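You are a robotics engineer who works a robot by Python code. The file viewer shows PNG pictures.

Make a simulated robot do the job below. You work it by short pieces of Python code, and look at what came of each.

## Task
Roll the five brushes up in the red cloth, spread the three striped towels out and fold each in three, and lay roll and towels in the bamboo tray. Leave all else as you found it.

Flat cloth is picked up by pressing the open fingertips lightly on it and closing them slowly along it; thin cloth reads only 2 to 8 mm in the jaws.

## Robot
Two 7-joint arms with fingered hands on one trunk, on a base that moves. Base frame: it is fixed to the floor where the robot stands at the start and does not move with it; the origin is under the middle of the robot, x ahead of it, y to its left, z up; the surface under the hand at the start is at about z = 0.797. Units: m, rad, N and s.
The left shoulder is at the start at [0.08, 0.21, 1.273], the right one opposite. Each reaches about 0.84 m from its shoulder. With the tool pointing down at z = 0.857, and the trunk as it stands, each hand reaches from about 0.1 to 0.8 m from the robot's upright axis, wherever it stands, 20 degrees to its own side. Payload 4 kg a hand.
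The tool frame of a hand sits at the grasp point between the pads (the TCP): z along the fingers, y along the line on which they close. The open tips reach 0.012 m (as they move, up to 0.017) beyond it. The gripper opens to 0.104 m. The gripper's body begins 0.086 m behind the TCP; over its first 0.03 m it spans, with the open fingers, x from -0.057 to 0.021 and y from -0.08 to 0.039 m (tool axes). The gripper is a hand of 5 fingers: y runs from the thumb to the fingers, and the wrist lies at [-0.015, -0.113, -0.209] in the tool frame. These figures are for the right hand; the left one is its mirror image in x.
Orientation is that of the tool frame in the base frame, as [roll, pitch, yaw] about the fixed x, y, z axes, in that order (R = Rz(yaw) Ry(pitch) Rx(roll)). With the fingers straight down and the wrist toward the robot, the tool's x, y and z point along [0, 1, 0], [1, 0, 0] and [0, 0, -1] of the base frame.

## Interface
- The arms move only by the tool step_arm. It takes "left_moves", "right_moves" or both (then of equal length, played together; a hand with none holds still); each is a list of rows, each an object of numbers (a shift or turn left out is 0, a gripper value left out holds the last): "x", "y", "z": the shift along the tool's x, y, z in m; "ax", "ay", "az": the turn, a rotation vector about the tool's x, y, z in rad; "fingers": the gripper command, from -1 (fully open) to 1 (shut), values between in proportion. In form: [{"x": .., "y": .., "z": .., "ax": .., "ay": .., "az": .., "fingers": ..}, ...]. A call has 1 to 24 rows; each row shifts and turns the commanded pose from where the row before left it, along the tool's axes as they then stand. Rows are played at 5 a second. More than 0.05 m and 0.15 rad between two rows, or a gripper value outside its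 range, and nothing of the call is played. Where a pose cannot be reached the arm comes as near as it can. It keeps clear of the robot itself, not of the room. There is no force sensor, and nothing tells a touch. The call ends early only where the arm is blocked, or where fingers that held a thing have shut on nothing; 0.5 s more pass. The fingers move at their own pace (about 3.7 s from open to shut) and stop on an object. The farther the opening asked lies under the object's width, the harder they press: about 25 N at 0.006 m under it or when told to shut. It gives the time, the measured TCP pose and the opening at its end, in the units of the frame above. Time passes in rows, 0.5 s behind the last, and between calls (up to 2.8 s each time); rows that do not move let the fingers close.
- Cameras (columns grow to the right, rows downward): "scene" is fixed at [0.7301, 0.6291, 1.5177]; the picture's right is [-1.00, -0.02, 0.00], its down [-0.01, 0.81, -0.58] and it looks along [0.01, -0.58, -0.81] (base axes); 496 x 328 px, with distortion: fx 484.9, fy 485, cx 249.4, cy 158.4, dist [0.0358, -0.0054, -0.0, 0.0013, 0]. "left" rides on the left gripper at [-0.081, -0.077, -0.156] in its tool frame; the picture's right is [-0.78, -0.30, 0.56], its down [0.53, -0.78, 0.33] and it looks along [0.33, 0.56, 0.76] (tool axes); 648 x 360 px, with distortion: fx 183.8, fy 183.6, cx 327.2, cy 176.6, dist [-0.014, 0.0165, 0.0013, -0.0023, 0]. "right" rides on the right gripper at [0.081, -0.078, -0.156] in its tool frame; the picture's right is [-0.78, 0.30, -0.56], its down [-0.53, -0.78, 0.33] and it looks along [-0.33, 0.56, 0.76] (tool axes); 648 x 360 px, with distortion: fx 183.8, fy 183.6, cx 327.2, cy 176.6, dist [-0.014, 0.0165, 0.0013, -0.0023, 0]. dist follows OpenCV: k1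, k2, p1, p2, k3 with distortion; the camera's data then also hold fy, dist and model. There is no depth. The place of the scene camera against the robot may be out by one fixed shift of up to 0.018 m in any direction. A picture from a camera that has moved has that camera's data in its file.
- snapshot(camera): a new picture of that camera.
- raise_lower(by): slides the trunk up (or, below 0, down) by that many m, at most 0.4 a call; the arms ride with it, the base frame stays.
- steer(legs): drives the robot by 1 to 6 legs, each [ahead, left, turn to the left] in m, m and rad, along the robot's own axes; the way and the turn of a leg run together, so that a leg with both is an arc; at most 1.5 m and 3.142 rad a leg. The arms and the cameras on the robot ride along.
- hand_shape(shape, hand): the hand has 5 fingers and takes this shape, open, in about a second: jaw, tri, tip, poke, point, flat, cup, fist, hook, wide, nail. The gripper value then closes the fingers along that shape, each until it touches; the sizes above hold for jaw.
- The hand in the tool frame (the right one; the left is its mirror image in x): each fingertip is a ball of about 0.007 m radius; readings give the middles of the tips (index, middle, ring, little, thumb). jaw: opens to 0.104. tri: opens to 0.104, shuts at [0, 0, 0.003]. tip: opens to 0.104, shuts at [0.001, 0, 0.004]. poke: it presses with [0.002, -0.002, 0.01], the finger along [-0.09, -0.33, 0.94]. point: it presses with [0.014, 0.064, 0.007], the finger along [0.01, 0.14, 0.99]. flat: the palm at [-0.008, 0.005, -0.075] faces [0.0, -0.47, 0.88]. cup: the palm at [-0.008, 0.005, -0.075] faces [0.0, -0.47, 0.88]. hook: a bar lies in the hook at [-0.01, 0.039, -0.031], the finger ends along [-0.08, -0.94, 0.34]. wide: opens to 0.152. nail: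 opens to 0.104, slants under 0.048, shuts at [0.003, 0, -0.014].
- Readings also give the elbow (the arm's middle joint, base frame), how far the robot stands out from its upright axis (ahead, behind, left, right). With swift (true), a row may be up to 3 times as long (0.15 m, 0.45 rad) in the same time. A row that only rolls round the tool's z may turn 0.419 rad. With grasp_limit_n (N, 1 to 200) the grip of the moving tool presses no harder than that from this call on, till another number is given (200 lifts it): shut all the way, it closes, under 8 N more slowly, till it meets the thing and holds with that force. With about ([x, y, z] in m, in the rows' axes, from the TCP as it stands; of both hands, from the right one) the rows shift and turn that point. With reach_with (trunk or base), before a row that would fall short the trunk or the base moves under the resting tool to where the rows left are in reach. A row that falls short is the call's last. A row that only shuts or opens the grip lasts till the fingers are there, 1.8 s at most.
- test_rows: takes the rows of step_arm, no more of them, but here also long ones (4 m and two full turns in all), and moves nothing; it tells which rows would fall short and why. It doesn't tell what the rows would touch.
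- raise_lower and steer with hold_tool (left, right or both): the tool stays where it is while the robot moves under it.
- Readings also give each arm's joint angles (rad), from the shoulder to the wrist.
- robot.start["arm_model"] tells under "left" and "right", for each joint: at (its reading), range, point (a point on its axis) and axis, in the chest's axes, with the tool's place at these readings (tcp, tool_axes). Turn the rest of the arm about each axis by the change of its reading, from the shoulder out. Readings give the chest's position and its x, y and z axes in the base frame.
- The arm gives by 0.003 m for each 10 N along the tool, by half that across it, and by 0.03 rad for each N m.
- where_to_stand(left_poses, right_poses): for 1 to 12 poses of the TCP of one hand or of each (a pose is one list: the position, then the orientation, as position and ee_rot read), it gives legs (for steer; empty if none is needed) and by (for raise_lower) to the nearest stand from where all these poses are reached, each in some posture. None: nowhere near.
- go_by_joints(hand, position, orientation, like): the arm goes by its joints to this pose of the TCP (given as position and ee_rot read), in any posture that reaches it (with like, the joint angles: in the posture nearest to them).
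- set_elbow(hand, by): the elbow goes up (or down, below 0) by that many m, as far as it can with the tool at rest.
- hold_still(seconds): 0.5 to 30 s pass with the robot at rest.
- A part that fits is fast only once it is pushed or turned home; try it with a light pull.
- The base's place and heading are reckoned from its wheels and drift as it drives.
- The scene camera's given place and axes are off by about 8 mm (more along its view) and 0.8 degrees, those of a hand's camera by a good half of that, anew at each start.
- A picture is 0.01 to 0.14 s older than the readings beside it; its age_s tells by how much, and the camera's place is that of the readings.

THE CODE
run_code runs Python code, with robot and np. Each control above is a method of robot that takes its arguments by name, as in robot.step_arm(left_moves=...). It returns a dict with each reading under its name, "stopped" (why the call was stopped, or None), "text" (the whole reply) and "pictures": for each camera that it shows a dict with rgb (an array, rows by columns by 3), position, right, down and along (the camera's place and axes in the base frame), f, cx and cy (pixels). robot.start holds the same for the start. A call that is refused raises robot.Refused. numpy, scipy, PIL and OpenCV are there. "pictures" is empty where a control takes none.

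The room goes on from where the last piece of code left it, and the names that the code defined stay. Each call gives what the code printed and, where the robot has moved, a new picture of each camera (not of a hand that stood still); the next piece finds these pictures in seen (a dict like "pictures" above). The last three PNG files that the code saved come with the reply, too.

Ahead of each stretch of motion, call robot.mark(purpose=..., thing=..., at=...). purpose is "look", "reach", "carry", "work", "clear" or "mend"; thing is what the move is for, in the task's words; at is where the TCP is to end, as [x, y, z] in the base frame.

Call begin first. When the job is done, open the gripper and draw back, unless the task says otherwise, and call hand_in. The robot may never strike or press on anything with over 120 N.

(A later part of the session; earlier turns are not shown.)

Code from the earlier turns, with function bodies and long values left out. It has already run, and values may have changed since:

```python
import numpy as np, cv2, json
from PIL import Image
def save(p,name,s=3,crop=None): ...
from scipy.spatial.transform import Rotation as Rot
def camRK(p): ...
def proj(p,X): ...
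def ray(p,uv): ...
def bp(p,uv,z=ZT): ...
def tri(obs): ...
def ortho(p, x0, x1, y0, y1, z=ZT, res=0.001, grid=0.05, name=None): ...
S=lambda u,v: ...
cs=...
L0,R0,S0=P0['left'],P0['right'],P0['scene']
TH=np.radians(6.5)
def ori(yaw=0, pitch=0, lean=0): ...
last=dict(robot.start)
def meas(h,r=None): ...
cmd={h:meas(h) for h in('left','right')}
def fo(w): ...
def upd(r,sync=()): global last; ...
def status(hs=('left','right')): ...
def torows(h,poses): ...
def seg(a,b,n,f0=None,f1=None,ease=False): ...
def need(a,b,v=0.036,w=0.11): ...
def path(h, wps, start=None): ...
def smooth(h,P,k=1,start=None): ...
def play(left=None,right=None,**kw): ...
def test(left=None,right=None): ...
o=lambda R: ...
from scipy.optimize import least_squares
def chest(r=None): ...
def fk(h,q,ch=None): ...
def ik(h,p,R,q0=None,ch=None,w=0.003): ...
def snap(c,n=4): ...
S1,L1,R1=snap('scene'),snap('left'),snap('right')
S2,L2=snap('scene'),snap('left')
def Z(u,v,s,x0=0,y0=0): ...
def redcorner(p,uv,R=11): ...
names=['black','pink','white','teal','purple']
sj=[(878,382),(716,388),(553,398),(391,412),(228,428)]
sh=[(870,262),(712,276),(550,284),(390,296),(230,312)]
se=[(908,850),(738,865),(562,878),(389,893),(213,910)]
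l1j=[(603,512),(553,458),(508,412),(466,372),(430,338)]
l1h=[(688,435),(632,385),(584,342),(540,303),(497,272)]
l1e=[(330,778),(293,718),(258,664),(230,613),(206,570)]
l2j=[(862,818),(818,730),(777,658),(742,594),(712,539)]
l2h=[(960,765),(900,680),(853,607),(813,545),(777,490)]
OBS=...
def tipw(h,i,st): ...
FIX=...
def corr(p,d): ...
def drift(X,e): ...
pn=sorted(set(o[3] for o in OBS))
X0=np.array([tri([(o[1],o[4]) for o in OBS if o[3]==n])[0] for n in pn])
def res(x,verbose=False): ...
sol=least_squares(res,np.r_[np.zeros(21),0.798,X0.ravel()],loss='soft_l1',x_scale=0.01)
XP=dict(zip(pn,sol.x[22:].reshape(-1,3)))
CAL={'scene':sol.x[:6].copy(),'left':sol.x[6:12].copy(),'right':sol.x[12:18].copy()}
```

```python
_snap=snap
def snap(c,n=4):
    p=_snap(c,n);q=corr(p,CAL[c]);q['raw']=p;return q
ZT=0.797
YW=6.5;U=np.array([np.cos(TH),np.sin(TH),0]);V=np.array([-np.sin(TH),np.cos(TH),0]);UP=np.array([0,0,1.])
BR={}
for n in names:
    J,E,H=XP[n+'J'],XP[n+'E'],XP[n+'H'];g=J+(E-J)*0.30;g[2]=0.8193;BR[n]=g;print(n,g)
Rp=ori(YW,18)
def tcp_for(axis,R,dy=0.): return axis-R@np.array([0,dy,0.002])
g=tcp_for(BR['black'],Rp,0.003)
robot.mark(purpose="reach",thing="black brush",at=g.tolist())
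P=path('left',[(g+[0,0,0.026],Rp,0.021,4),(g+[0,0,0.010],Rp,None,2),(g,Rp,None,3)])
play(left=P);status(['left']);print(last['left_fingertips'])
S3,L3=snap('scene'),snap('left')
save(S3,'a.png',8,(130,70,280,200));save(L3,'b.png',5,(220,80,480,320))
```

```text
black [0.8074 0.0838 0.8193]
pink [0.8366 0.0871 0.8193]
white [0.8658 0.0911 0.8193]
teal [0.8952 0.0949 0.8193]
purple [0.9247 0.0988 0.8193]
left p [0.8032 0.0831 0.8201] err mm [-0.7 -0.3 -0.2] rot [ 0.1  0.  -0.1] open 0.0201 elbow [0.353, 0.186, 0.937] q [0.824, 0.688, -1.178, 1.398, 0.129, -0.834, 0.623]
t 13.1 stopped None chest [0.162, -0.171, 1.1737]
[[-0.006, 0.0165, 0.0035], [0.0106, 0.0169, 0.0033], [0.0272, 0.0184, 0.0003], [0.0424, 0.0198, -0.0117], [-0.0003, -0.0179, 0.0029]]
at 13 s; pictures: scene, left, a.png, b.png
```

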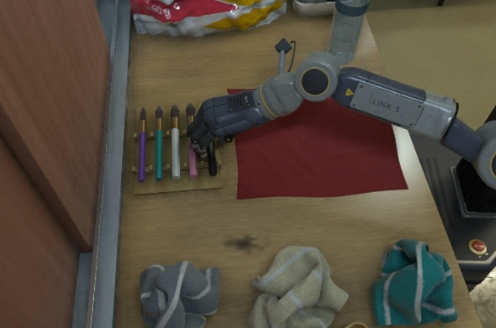

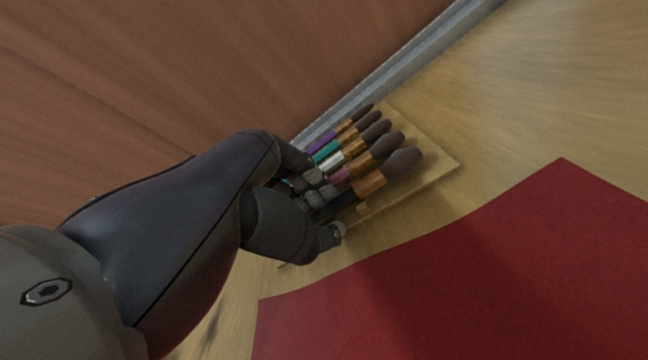

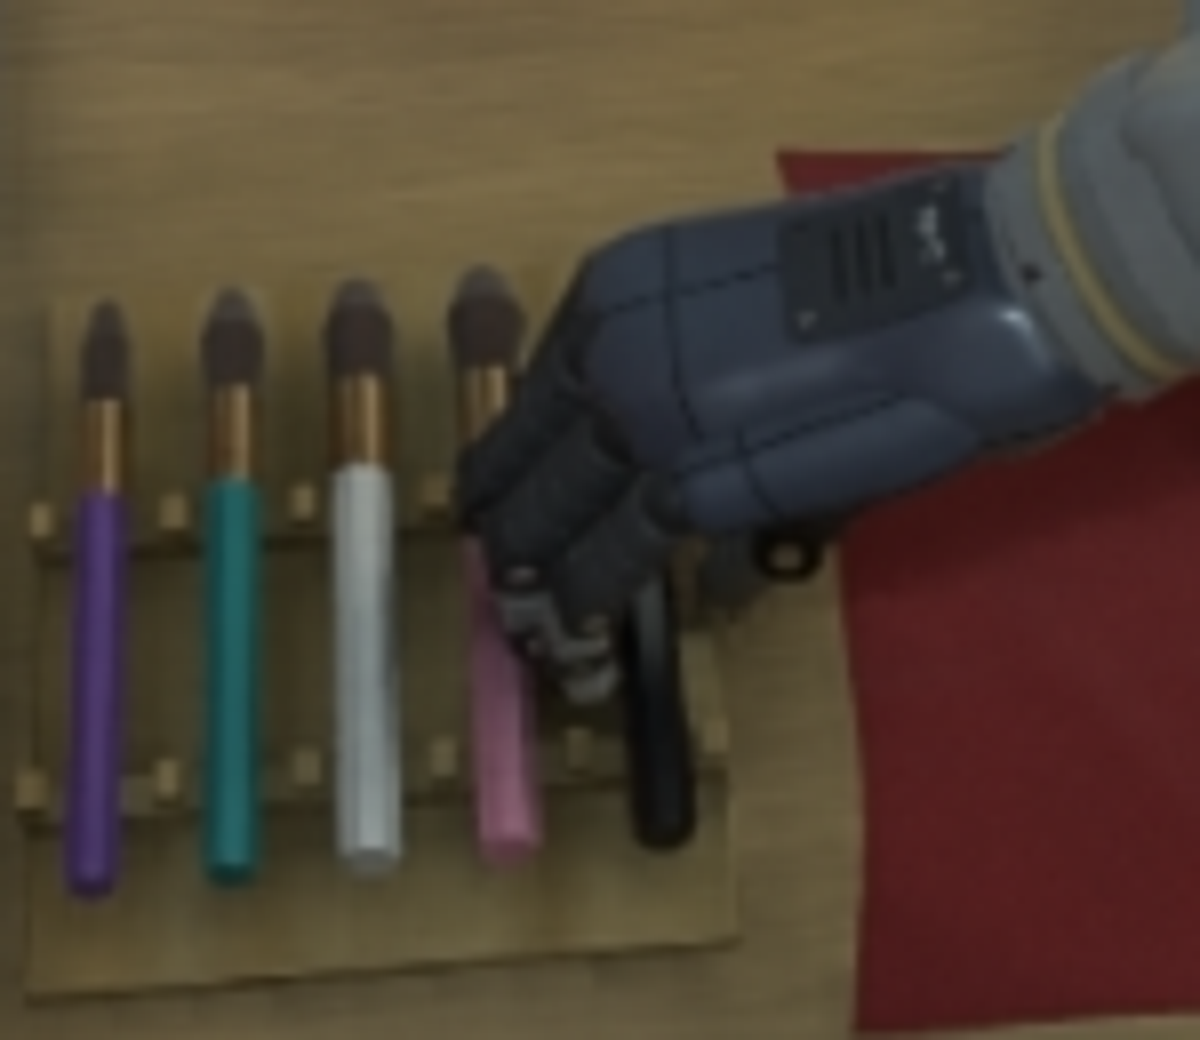

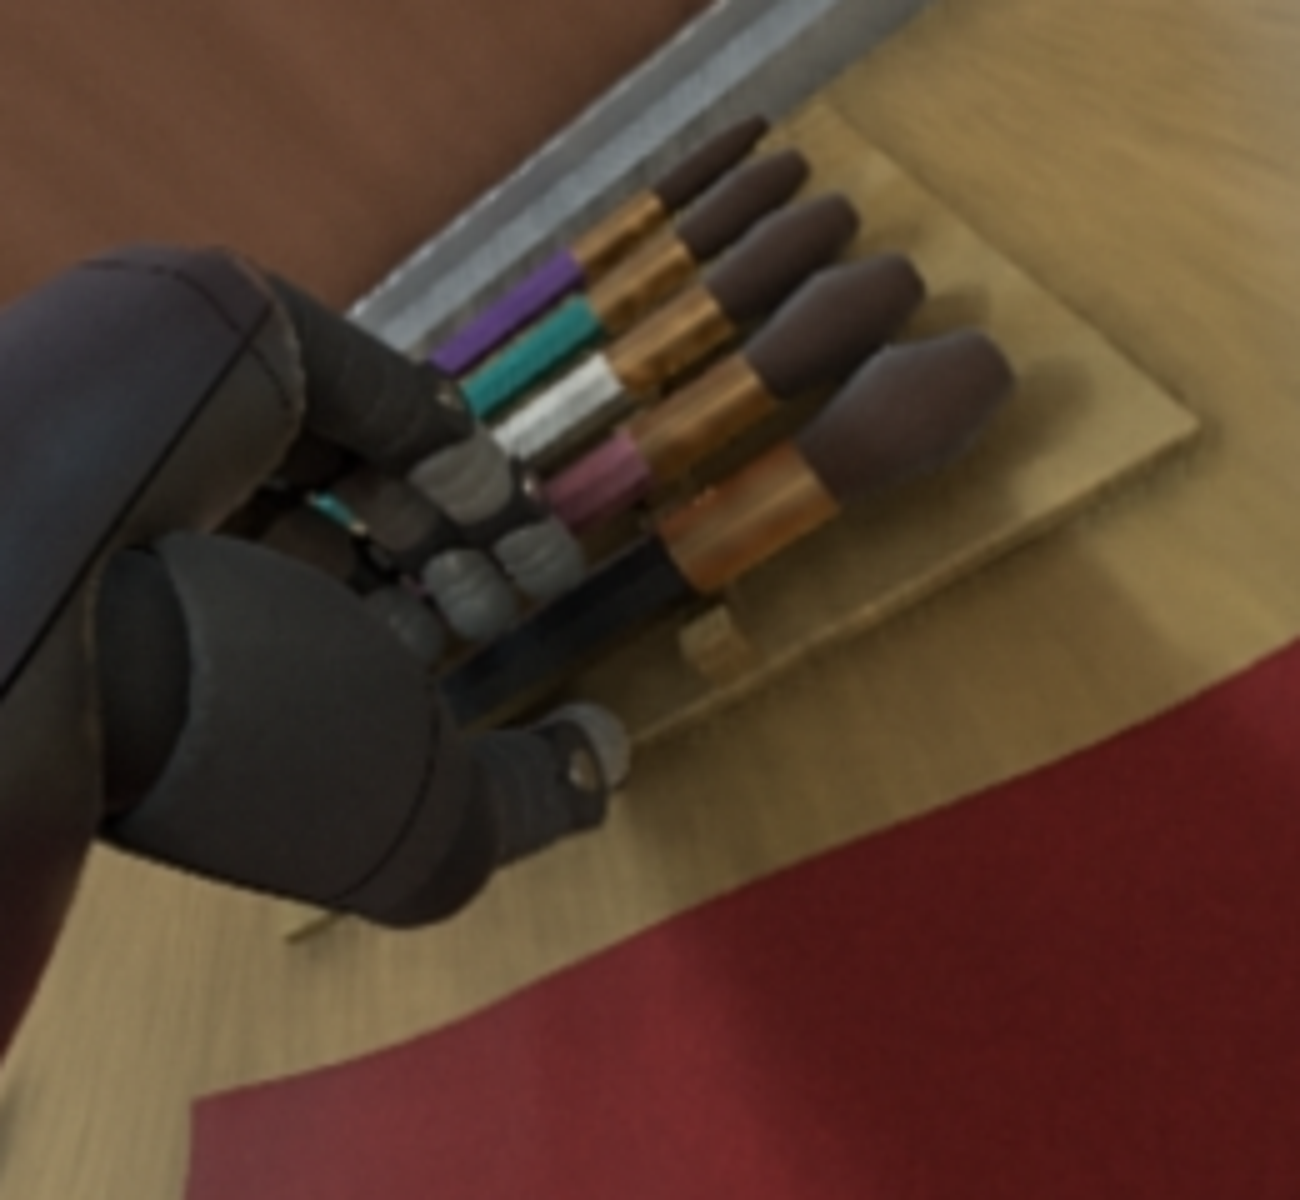

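```python
def T(u,v,z=0): return U*u+V*v+UP*(ZT+z)
def uvz(X): X=np.asarray(X);return np.stack([X@U,X@V,X[...,2]-ZT],-1)
S0c=corr(S0,CAL['scene'])
im=S0c['rgb'].astype(float);m=((im[...,0]-im[...,1])/(im[...,0]+im[...,1]+10)>0.25).astype(np.uint8)
c=max(cv2.findContours(m,cv2.RETR_EXTERNAL,cv2.CHAIN_APPROX_NONE)[0],key=cv2.contourArea)[:,0]
print(uvz(bp(S0c,c[::22].astype(float),0.798))[:,:2].round(3).tolist())
print({k:uvz(XP[k]).round(4).tolist() for k in cs})
robot.mark(purpose="carry",thing="black brush",at=T(0.580,-0.005,0.014).tolist())
g=tcp_for(BR['black'],Rp,0.)
play(left=[(g,Rp,fo(0.012)),(g,Rp,1.0),(g,Rp,1.0)],grasp_limit_n=10);status(['left']);print(last['left_fingertips'])
if 0.007<last['left_opening']<0.017:
    R2=ori(YW,8)
    P=path('left',[(g+[0,0,0.008],None,None,1),(g+[-0.003,0,0.024],None,None,1),(g+[-0.03,-0.004,0.04],None,None,1),(T(0.60,-0.004,0.05),R2,None,6),(T(0.581,-0.006,0.03),R2,None,2)])
    play(left=smooth('left',P));status(['left'])
S4,L4=snap('scene'),snap('left')
save(S4,'a.png',6,(230,50,430,210));save(L4,'b.png',4,(220,60,640,360))
```

```text
[[0.473, -0.15], [0.52, -0.143], [0.566, -0.141], [0.611, -0.145], [0.656, -0.146], [0.701, -0.147], [0.745, -0.151], [0.762, -0.12], [0.758, -0.063], [0.761, -0.01], [0.761, 0.039], [0.767, 0.086], [0.746, 0.104], [0.708, 0.105], [0.67, 0.108], [0.632, 0.112], [0.594, 0.113], [0.554, 0.111], [0.515, 0.108], [0.476, 0.109], [0.472, 0.069], [0.467, 0.02], [0.463, -0.032], [0.468, -0.089], [0.469, -0.15]]
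{'farR': [0.7696, -0.1555, 0.0011], 'nearR': [0.4668, -0.1519, 0.0014], 'nearL': [0.4679, 0.1111, 0.0006], 'farL': [0.7703, 0.1067, 0.0016]}
left p [0.8063 0.0838 0.8208] err mm [-0.5  0.  -0.4] rot [ 0.1  0.  -0.1] open 0.0087 elbow [0.355, 0.187, 0.939] q [0.815, 0.696, -1.173, 1.386, 0.136, -0.831, 0.623]
t 14.8 stopped None chest [0.1621, -0.171, 1.1737]
[[-0.0061, 0.0125, 0.003], [0.0109, 0.0121, 0.0036], [0.0274, 0.0105, 0.0002], [0.0424, 0.0082, -0.0118], [0.0001, -0.0138, 0.0032]]
left p [0.5769 0.0593 0.8272] err mm [-1.  -0.5  0.2] rot [ 0.  -0.1 -0.1] open 0.0096 elbow [0.184, 0.1949, 0.923] q [1.815, 0.552, -2.068, 2.157, 0.065, -1.175, 0.613]
t 17.5 stopped None chest [0.1611, -0.1711, 1.1734]
at 17 s; pictures: scene, left, a.png, b.png
```

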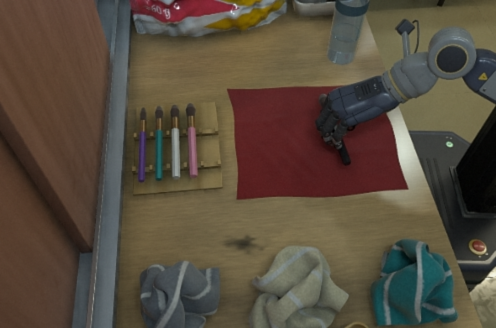

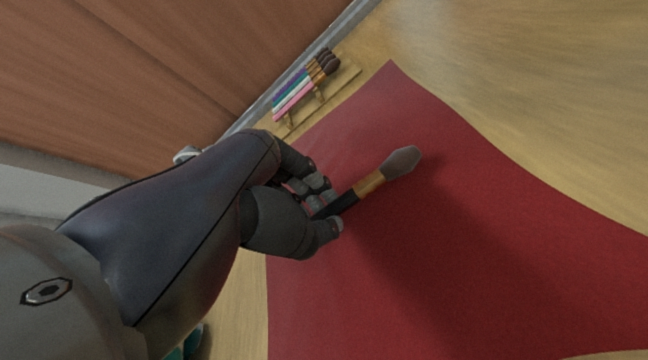

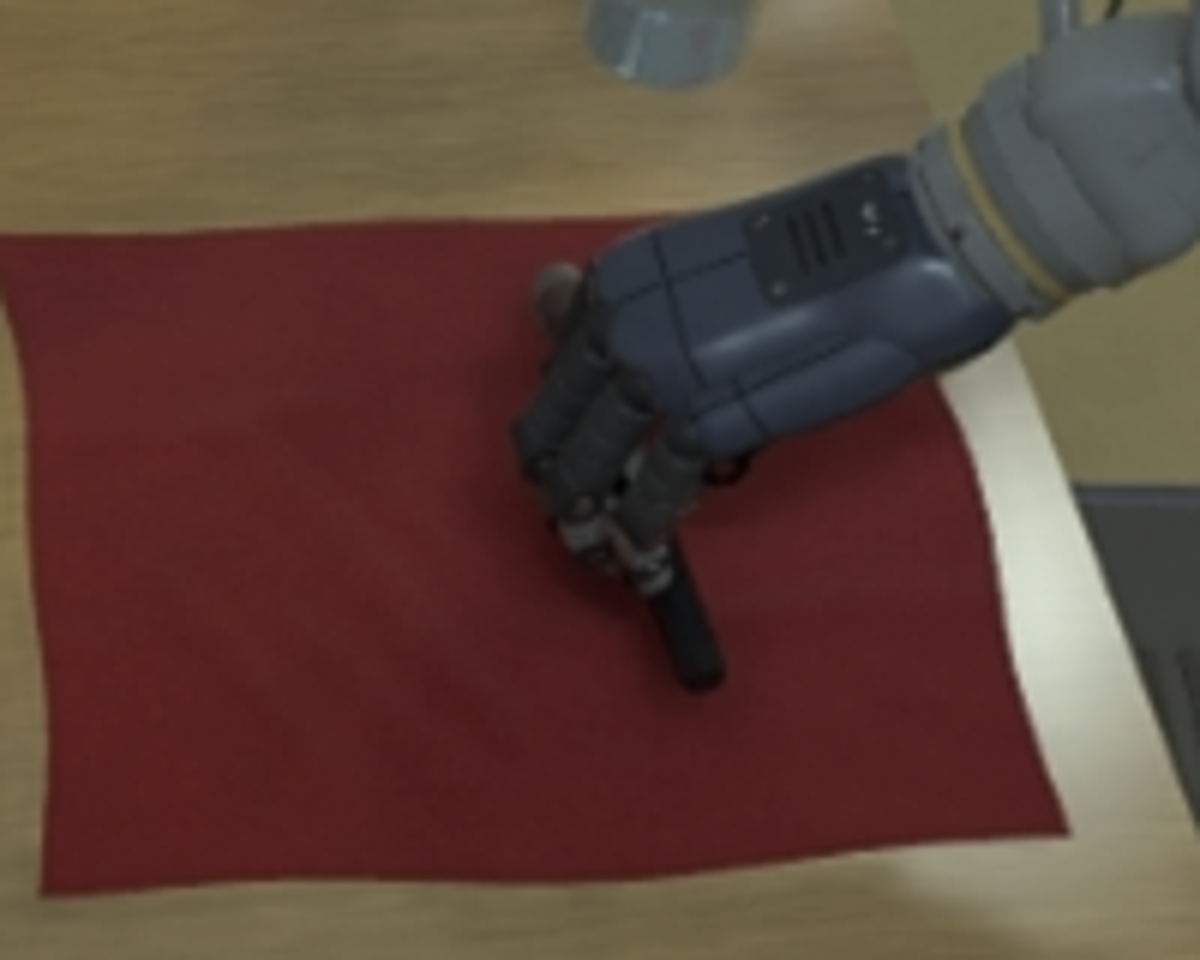

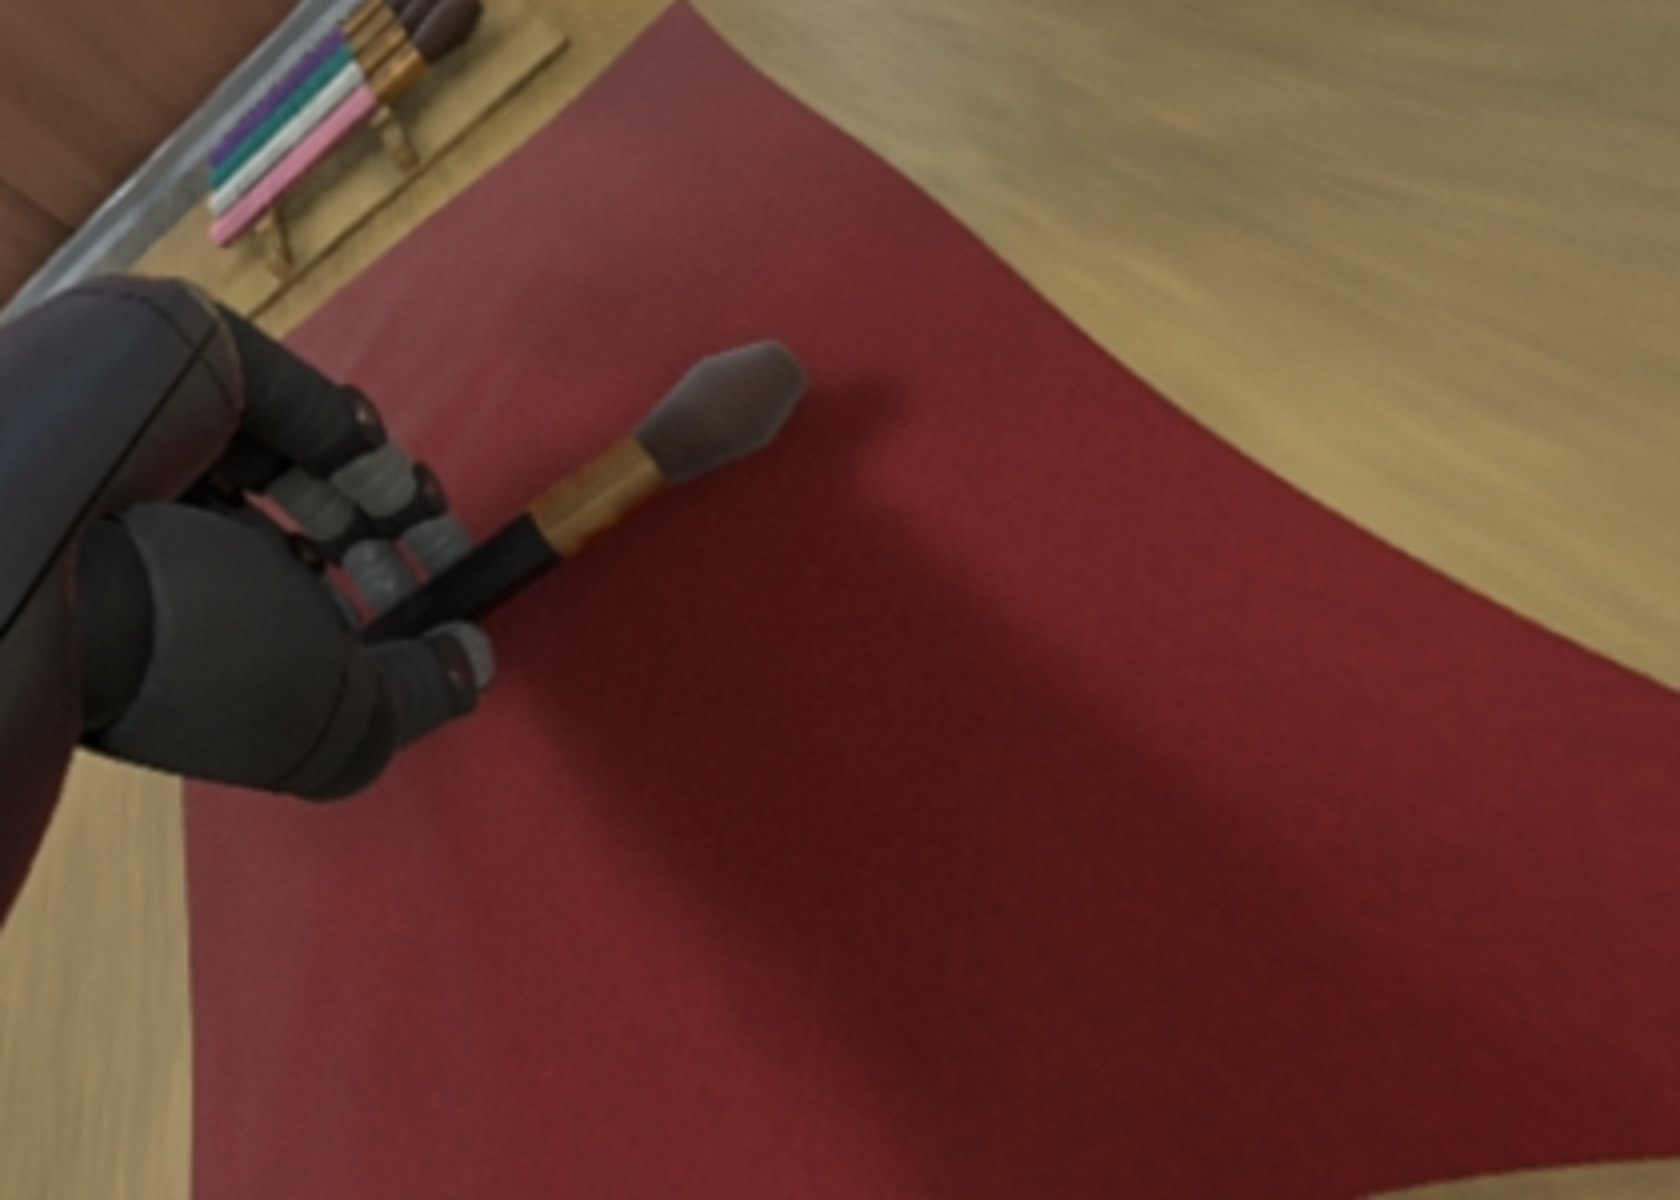

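```python
def intool(X,h='left'):
    p,R=meas(h);return R.T@(X-p)
Ht,e=tri([(S4,Z(560,278,6,230,50)),(L4,Z(790,360,4,220,60))]);print(Ht,e,intool(Ht))
p,R=meas('left')
# handle end from the scene ray and the brush length
c,v=ray(S4,Z(703,672,6,230,50));v=v[0]
for zz in(0.826,0.829,0.832,0.835):
    E=c+v*(zz-c[2])/v[2];print(zz,intool(E),np.linalg.norm(E-Ht))
c,v=ray(L4,Z(545,535,4,220,60));v=v[0]
for t in(0.15,0.155,0.16,0.165,0.17): print(intool(c+t*v))
```

```text
[ 0.5926 -0.0299  0.8236] [0.0018, 0.0018] [-0.0904  0.0048  0.0045]
0.826 [ 0.0703 -0.0073  0.    ] 0.16113938778614573
0.829 [ 0.0723 -0.0059 -0.0028] 0.16314988260034563
0.832 [ 0.0743 -0.0045 -0.0056] 0.16522088823745815
0.835 [ 0.0763 -0.0031 -0.0085] 0.16735015819681215
[-0.0343 -0.0059 -0.0104]
[-0.0331 -0.0038 -0.0061]
[-0.0318 -0.0016 -0.0018]
[-0.0305  0.0006  0.0026]
[-0.0293  0.0027  0.0069]
at 17 s; pictures: none, as the robot has not moved
```

```python
def torth(p,u0,u1,v0,v1,h=0.001,res=0.0005,grid=0.02,name=None):
    us=np.arange(u1,u0,-res);vs=np.arange(v1,v0,-res)
    Vv,Uu=np.meshgrid(vs,us);X=Uu[...,None]*U+Vv[...,None]*V+UP*(ZT+h)
    uv=np.nan_to_num(proj(p,X),nan=-100).clip(-1000,3000).astype(np.float32)
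    im=cv2.remap(p['rgb'],uv[...,0],uv[...,1],cv2.INTER_CUBIC)
    if grid:
        ov=im.copy();gu=np.arange(np.ceil(u0/grid)*grid,u1,grid);gv=np.arange(np.ceil(v0/grid)*grid,v1,grid)
        for x in gu: r=int(round((u1-x)/res));cv2.line(ov,(0,r),(im.shape[1],r),(255,255,255),1)
        for y in gv: c=int(round((v1-y)/res));cv2.line(ov,(c,0),(c,im.shape[0]),(255,255,255),1)
        im=cv2.addWeighted(im,0.85,ov,0.15,0)
        for x in gu: r=int(round((u1-x)/res));cv2.putText(im,'%.2f'%x,(2,r-2),0,0.4,(255,255,0),1)
        for i,y in enumerate(gv): c=int(round((v1-y)/res));cv2.putText(im,'%.2f'%y,(c-14,12+12*(i%2)),0,0.4,(0,255,255),1)
    if name: Image.fromarray(im).save(name)
    return im
def rackpos(p,n):
    u,v,_=uvz(BR[n]);im=torth(p,u-0.014,u+0.014,v-0.02,v+0.06,0.0223,0.00025,0).astype(float)
    s=im.sum(2)+1;w=np.clip(im[...,2]/s-0.26,0,None)*s
    us=np.arange(u+0.014,u-0.014,-0.00025)[:len(w)];f=lambda W:(W.sum(1)@us)/W.sum()
    return f(w[:,:100]),f(w[:,-100:])
S1c=corr(S1,CAL['scene'])
for n in names[1:]: print(n,uvz(BR[n]),np.round(rackpos(S1c,n),4),np.round(rackpos(S4,n),4))
R2=ori(YW-3.8,8,-2.5);pl=T(0.582,-0.008,0.0152)
play(left=path('left',[(pl+[0,0,0.004],R2,None,2),(pl,R2,None,2)]));status(['left'])
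robot.mark(purpose="clear",thing="black brush",at=(pl+[0,0,0.03]).tolist())
play(left=[(pl,R2,fo(0.021)),(pl,R2,None),(pl+[0,0,0.008],R2,None),(pl+[0.003,0,0.028],R2,None)])
def goto_brush(n,S):
    d=np.mean(rackpos(S,n))-np.mean(rackpos(S1c,n));ax=BR[n]+U*d;g=tcp_for(ax,Rp,0.003)
    robot.mark(purpose="reach",thing=n+" brush",at=g.tolist())
    a=cmd['left'];m=int(np.ceil(np.linalg.norm(g-a[0])/0.04))
    P=path('left',[(a[0]+U*0.03+[0,0,0.018],None,0.021,1),(g+[-0.012,0,0.042],Rp,None,m),(g+[0,0,0.024],Rp,None,1)])
    P=smooth('left',P)+seg((g+[0,0,0.024],Rp),(g+[0,0,0.010],Rp),2)+seg((g+[0,0,0.010],Rp),(g,Rp),2)
    play(left=P);status(['left']);return ax
ax=goto_brush('pink',S4)
S5,L5=snap('scene'),snap('left')
save(S5,'a.png',5,(130,50,430,210));save(L5,'b.png',5,(220,80,480,320))
```

```text
pink [ 0.8411 -0.0082  0.0223] [0.8408 0.8411] [0.8407 0.8411]
white [ 0.8705 -0.0075  0.0223] [0.8705 0.8709] [0.8705 0.8709]
teal [ 0.9002 -0.007   0.0223] [0.9001 0.9005] [0.9001 0.9005]
purple [ 0.9299 -0.0065  0.0223] [0.9296 0.93  ] [0.9296 0.93  ]
left p [0.5777 0.0579 0.8122] err mm [-1.5 -0.   0. ] rot [ 0.3  0.  -0. ] open 0.0096 elbow [0.187, 0.236, 0.954] q [1.754, 0.714, -2.08, 2.108, 0.18, -1.021, 0.695]
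t 18.7 stopped None chest [0.1611, -0.1708, 1.174]
left p [0.8316 0.0868 0.8208] err mm [-1.6  0.1  0.5] rot [ 0.2 -0.2  0.2] open 0.0198 elbow [0.389, 0.217, 0.982] q [0.794, 0.894, -1.36, 1.269, 0.232, -0.757, 0.81]
t 23.7 stopped None chest [0.1615, -0.171, 1.1735]
at 24 s; pictures: scene, left, a.png, b.png
```

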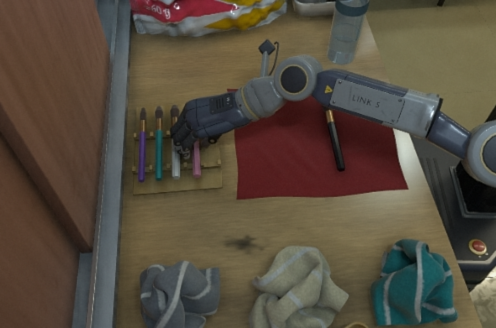

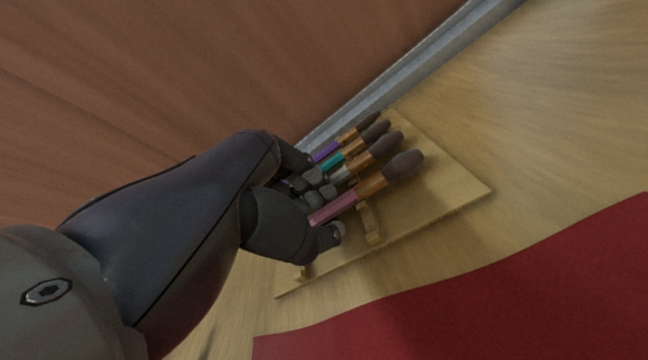

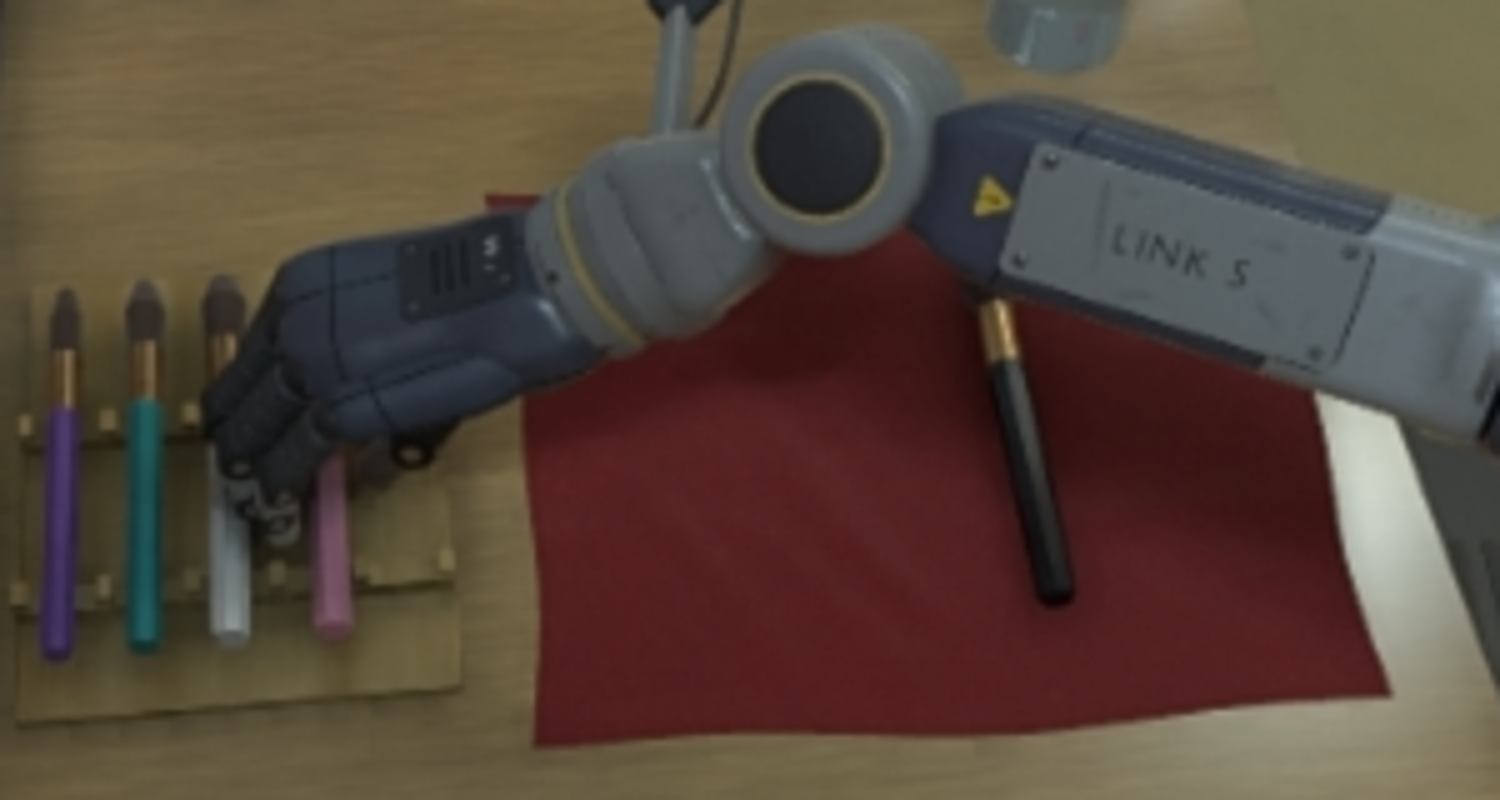

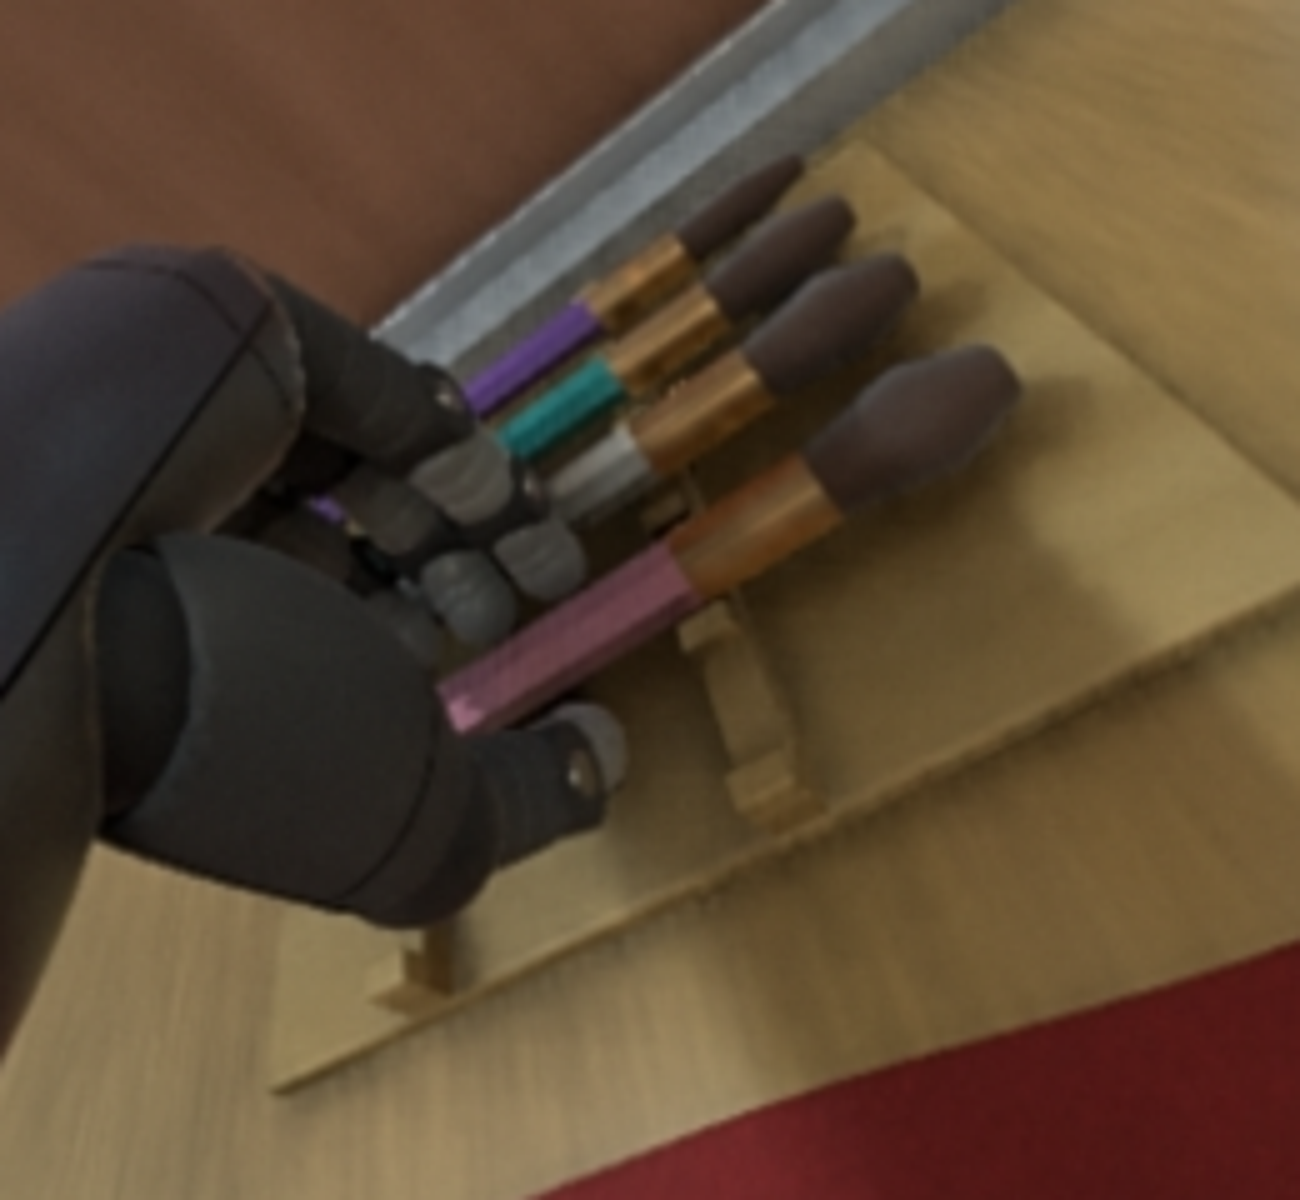

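```python
print('black',uvz(bp(S5,[Z(1057,592,5,130,50),Z(1003,368,5,130,50),Z(993,305,5,130,50)],ZT+0.009)))
def sync(*hs):
    for h in hs: cmd[h]=meas(h)
def pick_carry(n,ax,dest,R2,dy=0.0015):
    sync('left')
    robot.mark(purpose="carry",thing=n+" brush",at=dest.tolist())
    g=tcp_for(ax,Rp,dy)
    play(left=[(g,Rp,fo(0.012)),(g,Rp,1.0),(g,Rp,1.0)],grasp_limit_n=8);print(last['left_opening'],last['left_fingertips'])
    if 0.006<last['left_opening']<0.017:
        m=int(np.ceil(np.linalg.norm(g-dest)/0.04))
        P=path('left',[(g+[0,0,0.008],None,None,1),(g+[-0.003,0,0.024],None,None,1),(g+[-0.03,-0.004,0.04],None,None,1),(dest+U*0.018+[0,0,0.018],R2,None,m),(dest,R2,None,2)])
        play(left=smooth('left',P));status(['left'])
R3=ori(YW-3.5,20,-2)
pick_carry('pink',ax,T(0.567,-0.008,0.036),R3,0.002)
S6,L6=snap('scene'),snap('left')
save(S6,'a.png',8,(270,60,420,200));save(L6,'b.png',6,(260,100,500,300))
```

```text
black [[ 0.5792  0.0632  0.009 ]
 [ 0.5784 -0.0402  0.009 ]
 [ 0.5762 -0.0717  0.009 ]]
0.0162 [[-0.006, 0.0139, 0.0047], [0.0105, 0.0134, 0.003], [0.0277, 0.0131, -0.0001], [0.0419, 0.0119, -0.012], [-0.0011, -0.0115, 0.0019]]
left p [0.565  0.0548 0.8316] err mm [ 0.7 -1.4 -1.4] rot [-0.1  0.1 -0.1] open 0.0141 elbow [0.174, 0.279, 1.0059] q [1.787, 0.934, -2.367, 2.203, -0.295, -0.853, 1.213]
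t 28.3 stopped None chest [0.161, -0.1707, 1.1732]
at 28 s; pictures: scene, left, a.png, b.png
```

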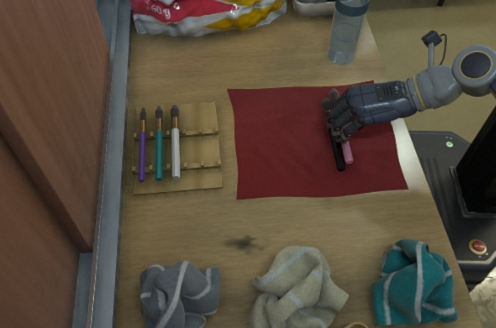

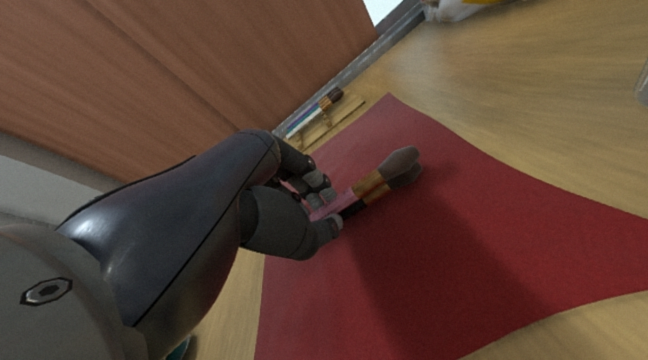

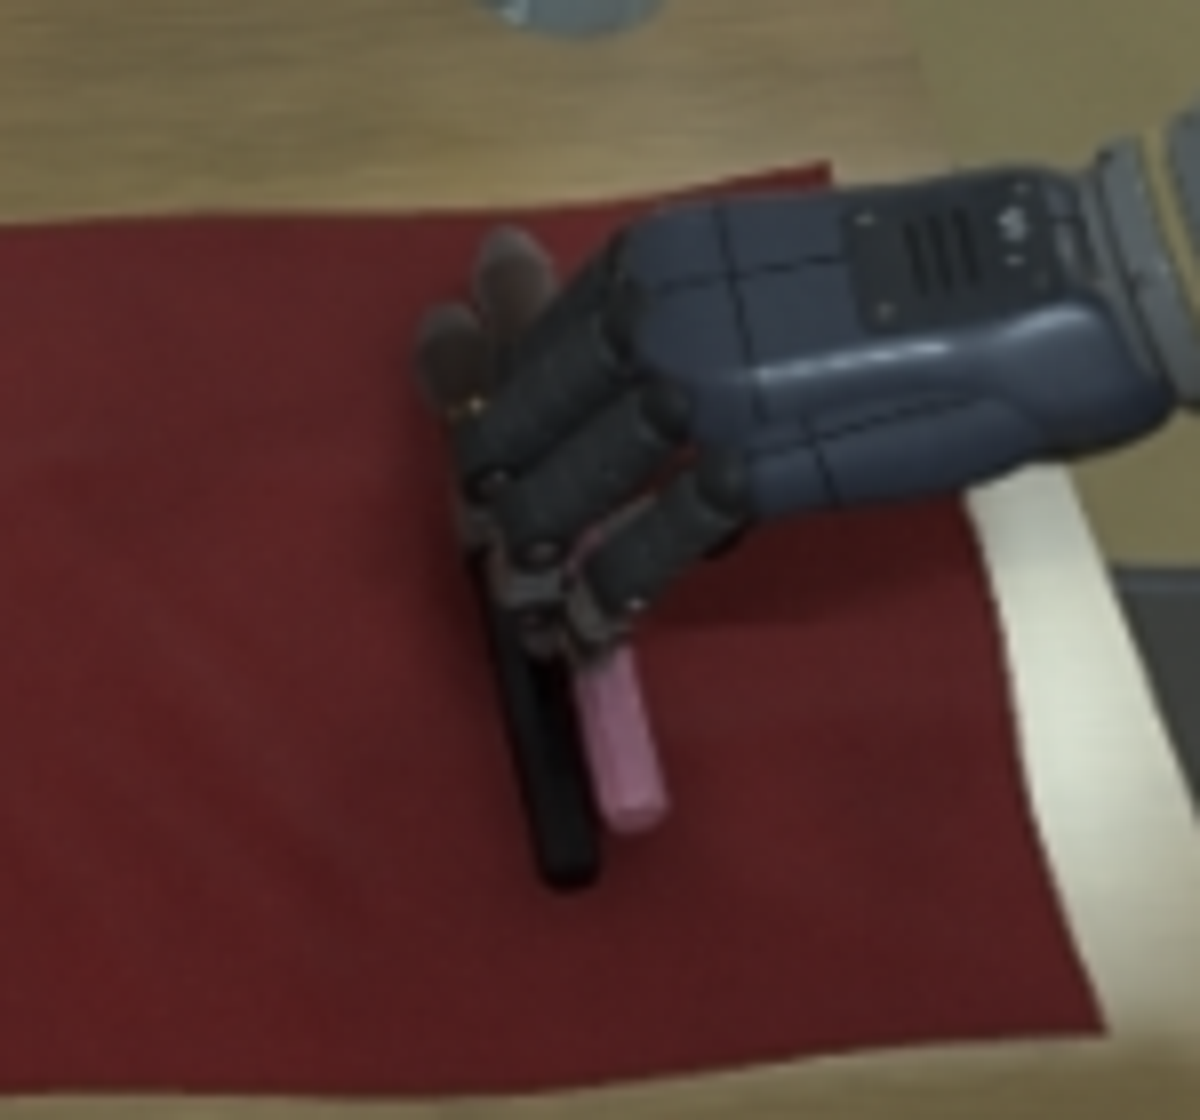

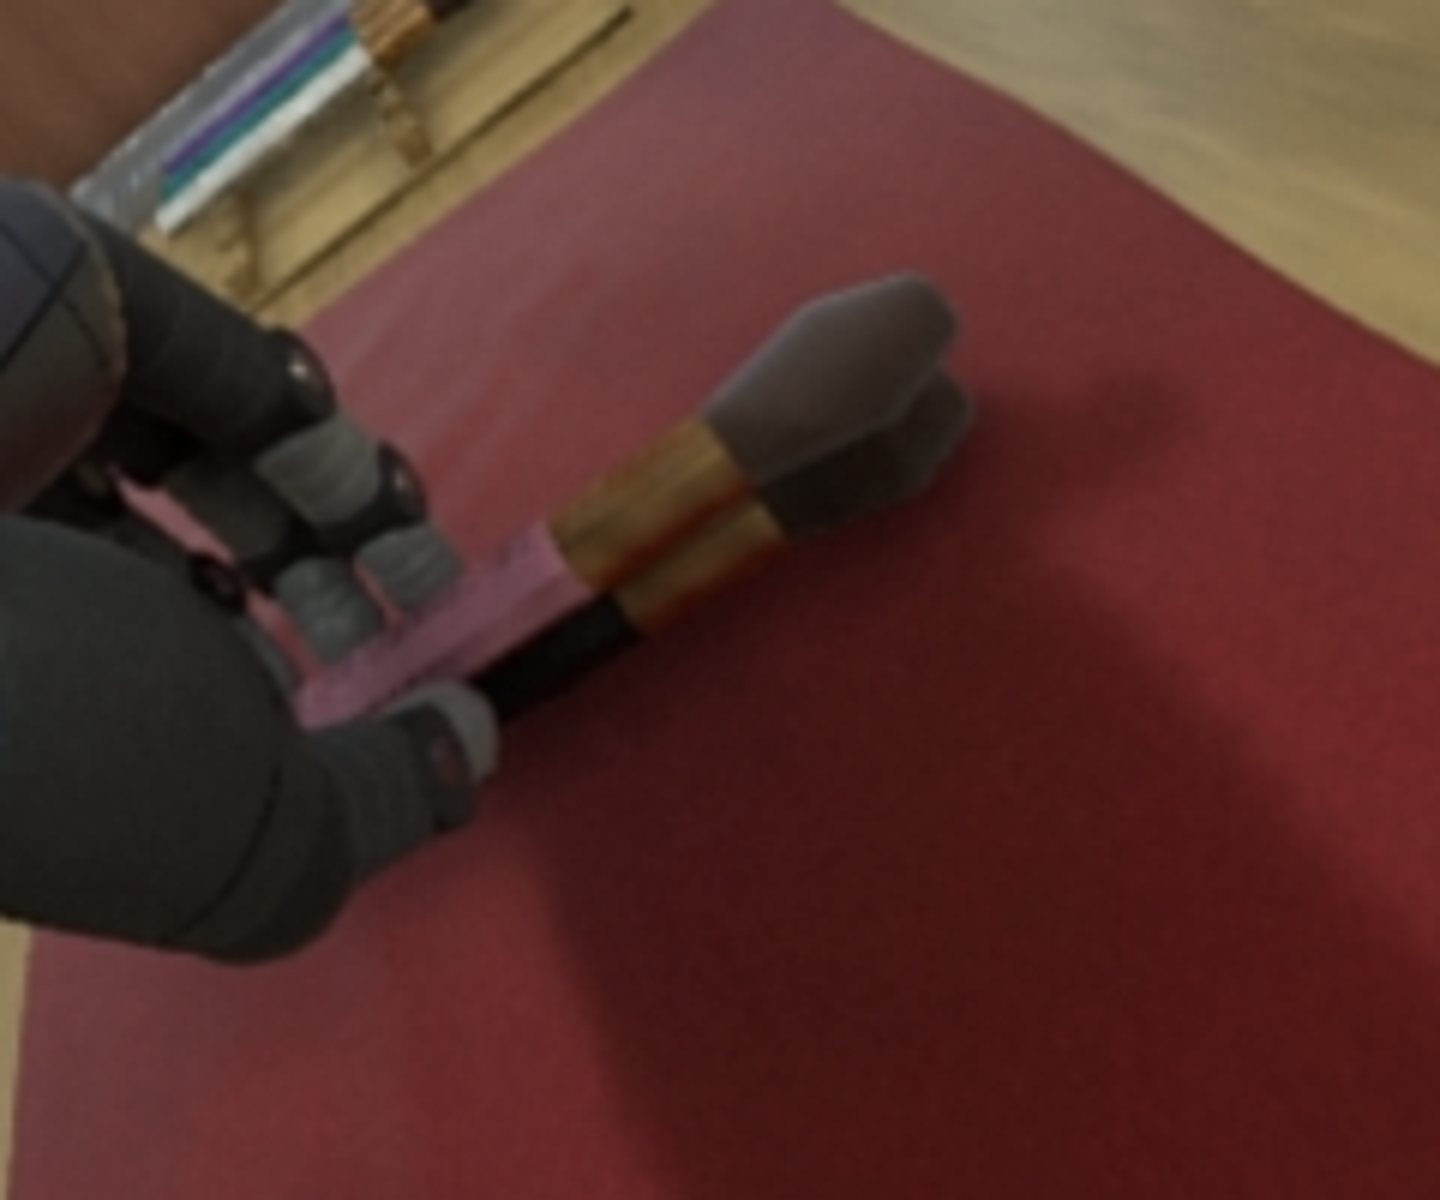

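```python
def held(S,L,hs,hl,es,Lb=0.163):
    Ht,e=tri([(S,hs),(L,hl)]);c,v=ray(S,es);v=v[0]
    ts=np.linspace(0.7,1.1,4001);X=c+ts[:,None]*v;d=np.linalg.norm(X-Ht,axis=1)
    k=np.where(np.abs(d-Lb)<0.0002)[0];k=k[np.argmin(np.abs(X[k,2]-Ht[2]))]
    print('head',uvz(Ht),e,'tool',intool(Ht),'end',uvz(X[k]),intool(X[k]));return Ht,X[k]
Hp,Ep=held(S6,L6,Z(510,245,8,270,60),Z(930,300,6,260,100),Z(637,812,8,270,60))
Hb,Eb=held(S6,L6,Z(447,322,8,270,60),Z(952,390,6,260,100),Z(570,868,8,270,60))
print(uvz(meas('left')[0]),[uvz(tipw('left',i,last)).round(4).tolist() for i in range(5)],last['left_fingertips'])
```

```text
head [ 0.5658 -0.0984  0.0383] [0.0011, 0.0011] tool [-0.0889  0.0046  0.0007] end [0.5688 0.0645 0.0311] [ 0.074  -0.0043 -0.0002]
head [ 0.577  -0.0986  0.0111] [0.0005, 0.0005] tool [-0.0874  0.0058  0.0301] end [0.5801 0.0645 0.0108] [ 0.0754 -0.0006  0.0227]
[ 0.5676 -0.0095  0.0346] [[0.5801, -0.0156, 0.0355], [0.5819, 0.0011, 0.0364], [0.581, 0.0174, 0.0377], [0.5756, 0.0314, 0.0475], [0.5567, -0.0087, 0.0288]] [[-0.0052, 0.0124, 0.0037], [0.0115, 0.0135, 0.0026], [0.0277, 0.0122, 0.0002], [0.041, 0.0097, -0.0116], [0.0002, -0.0122, 0.0017]]
at 28 s; pictures: none, as the robot has not moved
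```

```python
def place(n,pl,R2,w=0.021):
    sync('left')
    play(left=path('left',[(pl+[0,0,0.003],R2,None,2),(pl,R2,None,1)]));status(['left'])
    robot.mark(purpose="clear",thing=n+" brush",at=(pl+[0,0,0.03]).tolist())
    play(left=[(pl,R2,fo(w)),(pl,R2,None),(pl+[0,0,0.008],R2,None),(pl+[0.003,0,0.026],R2,None)],grasp_limit_n=10)
    sync('left')
R3=ori(YW-4.5,23,-0.3)
place('pink',T(0.5628,-0.009,0.023),R3)
S7,L7=snap('scene'),snap('left')
ax=goto_brush('white',S7)
S8=snap('scene')
save(S8,'a.png',5,(130,50,430,210));save(L7,'b.png',6,(260,100,500,300))
```

```text
left p [0.5601 0.0547 0.8199] err mm [-0.1 -0.1 -0.1] rot [ 0.2 -0.2 -0.1] open 0.0138 elbow [0.173, 0.284, 1.014] q [1.791, 0.958, -2.468, 2.169, -0.492, -0.827, 1.367]
t 29.4 stopped None chest [0.161, -0.1708, 1.1734]
left p [0.8623 0.0911 0.8201] err mm [-0.1  0.4 -0.2] rot [0.2 0.1 0.1] open 0.0234 elbow [0.441, 0.236, 1.068] q [0.71, 1.201, -1.73, 1.115, 0.382, -0.614, 1.178]
t 34.6 stopped None chest [0.1618, -0.171, 1.1734]
at 35 s; pictures: scene, left, a.png, b.png
```

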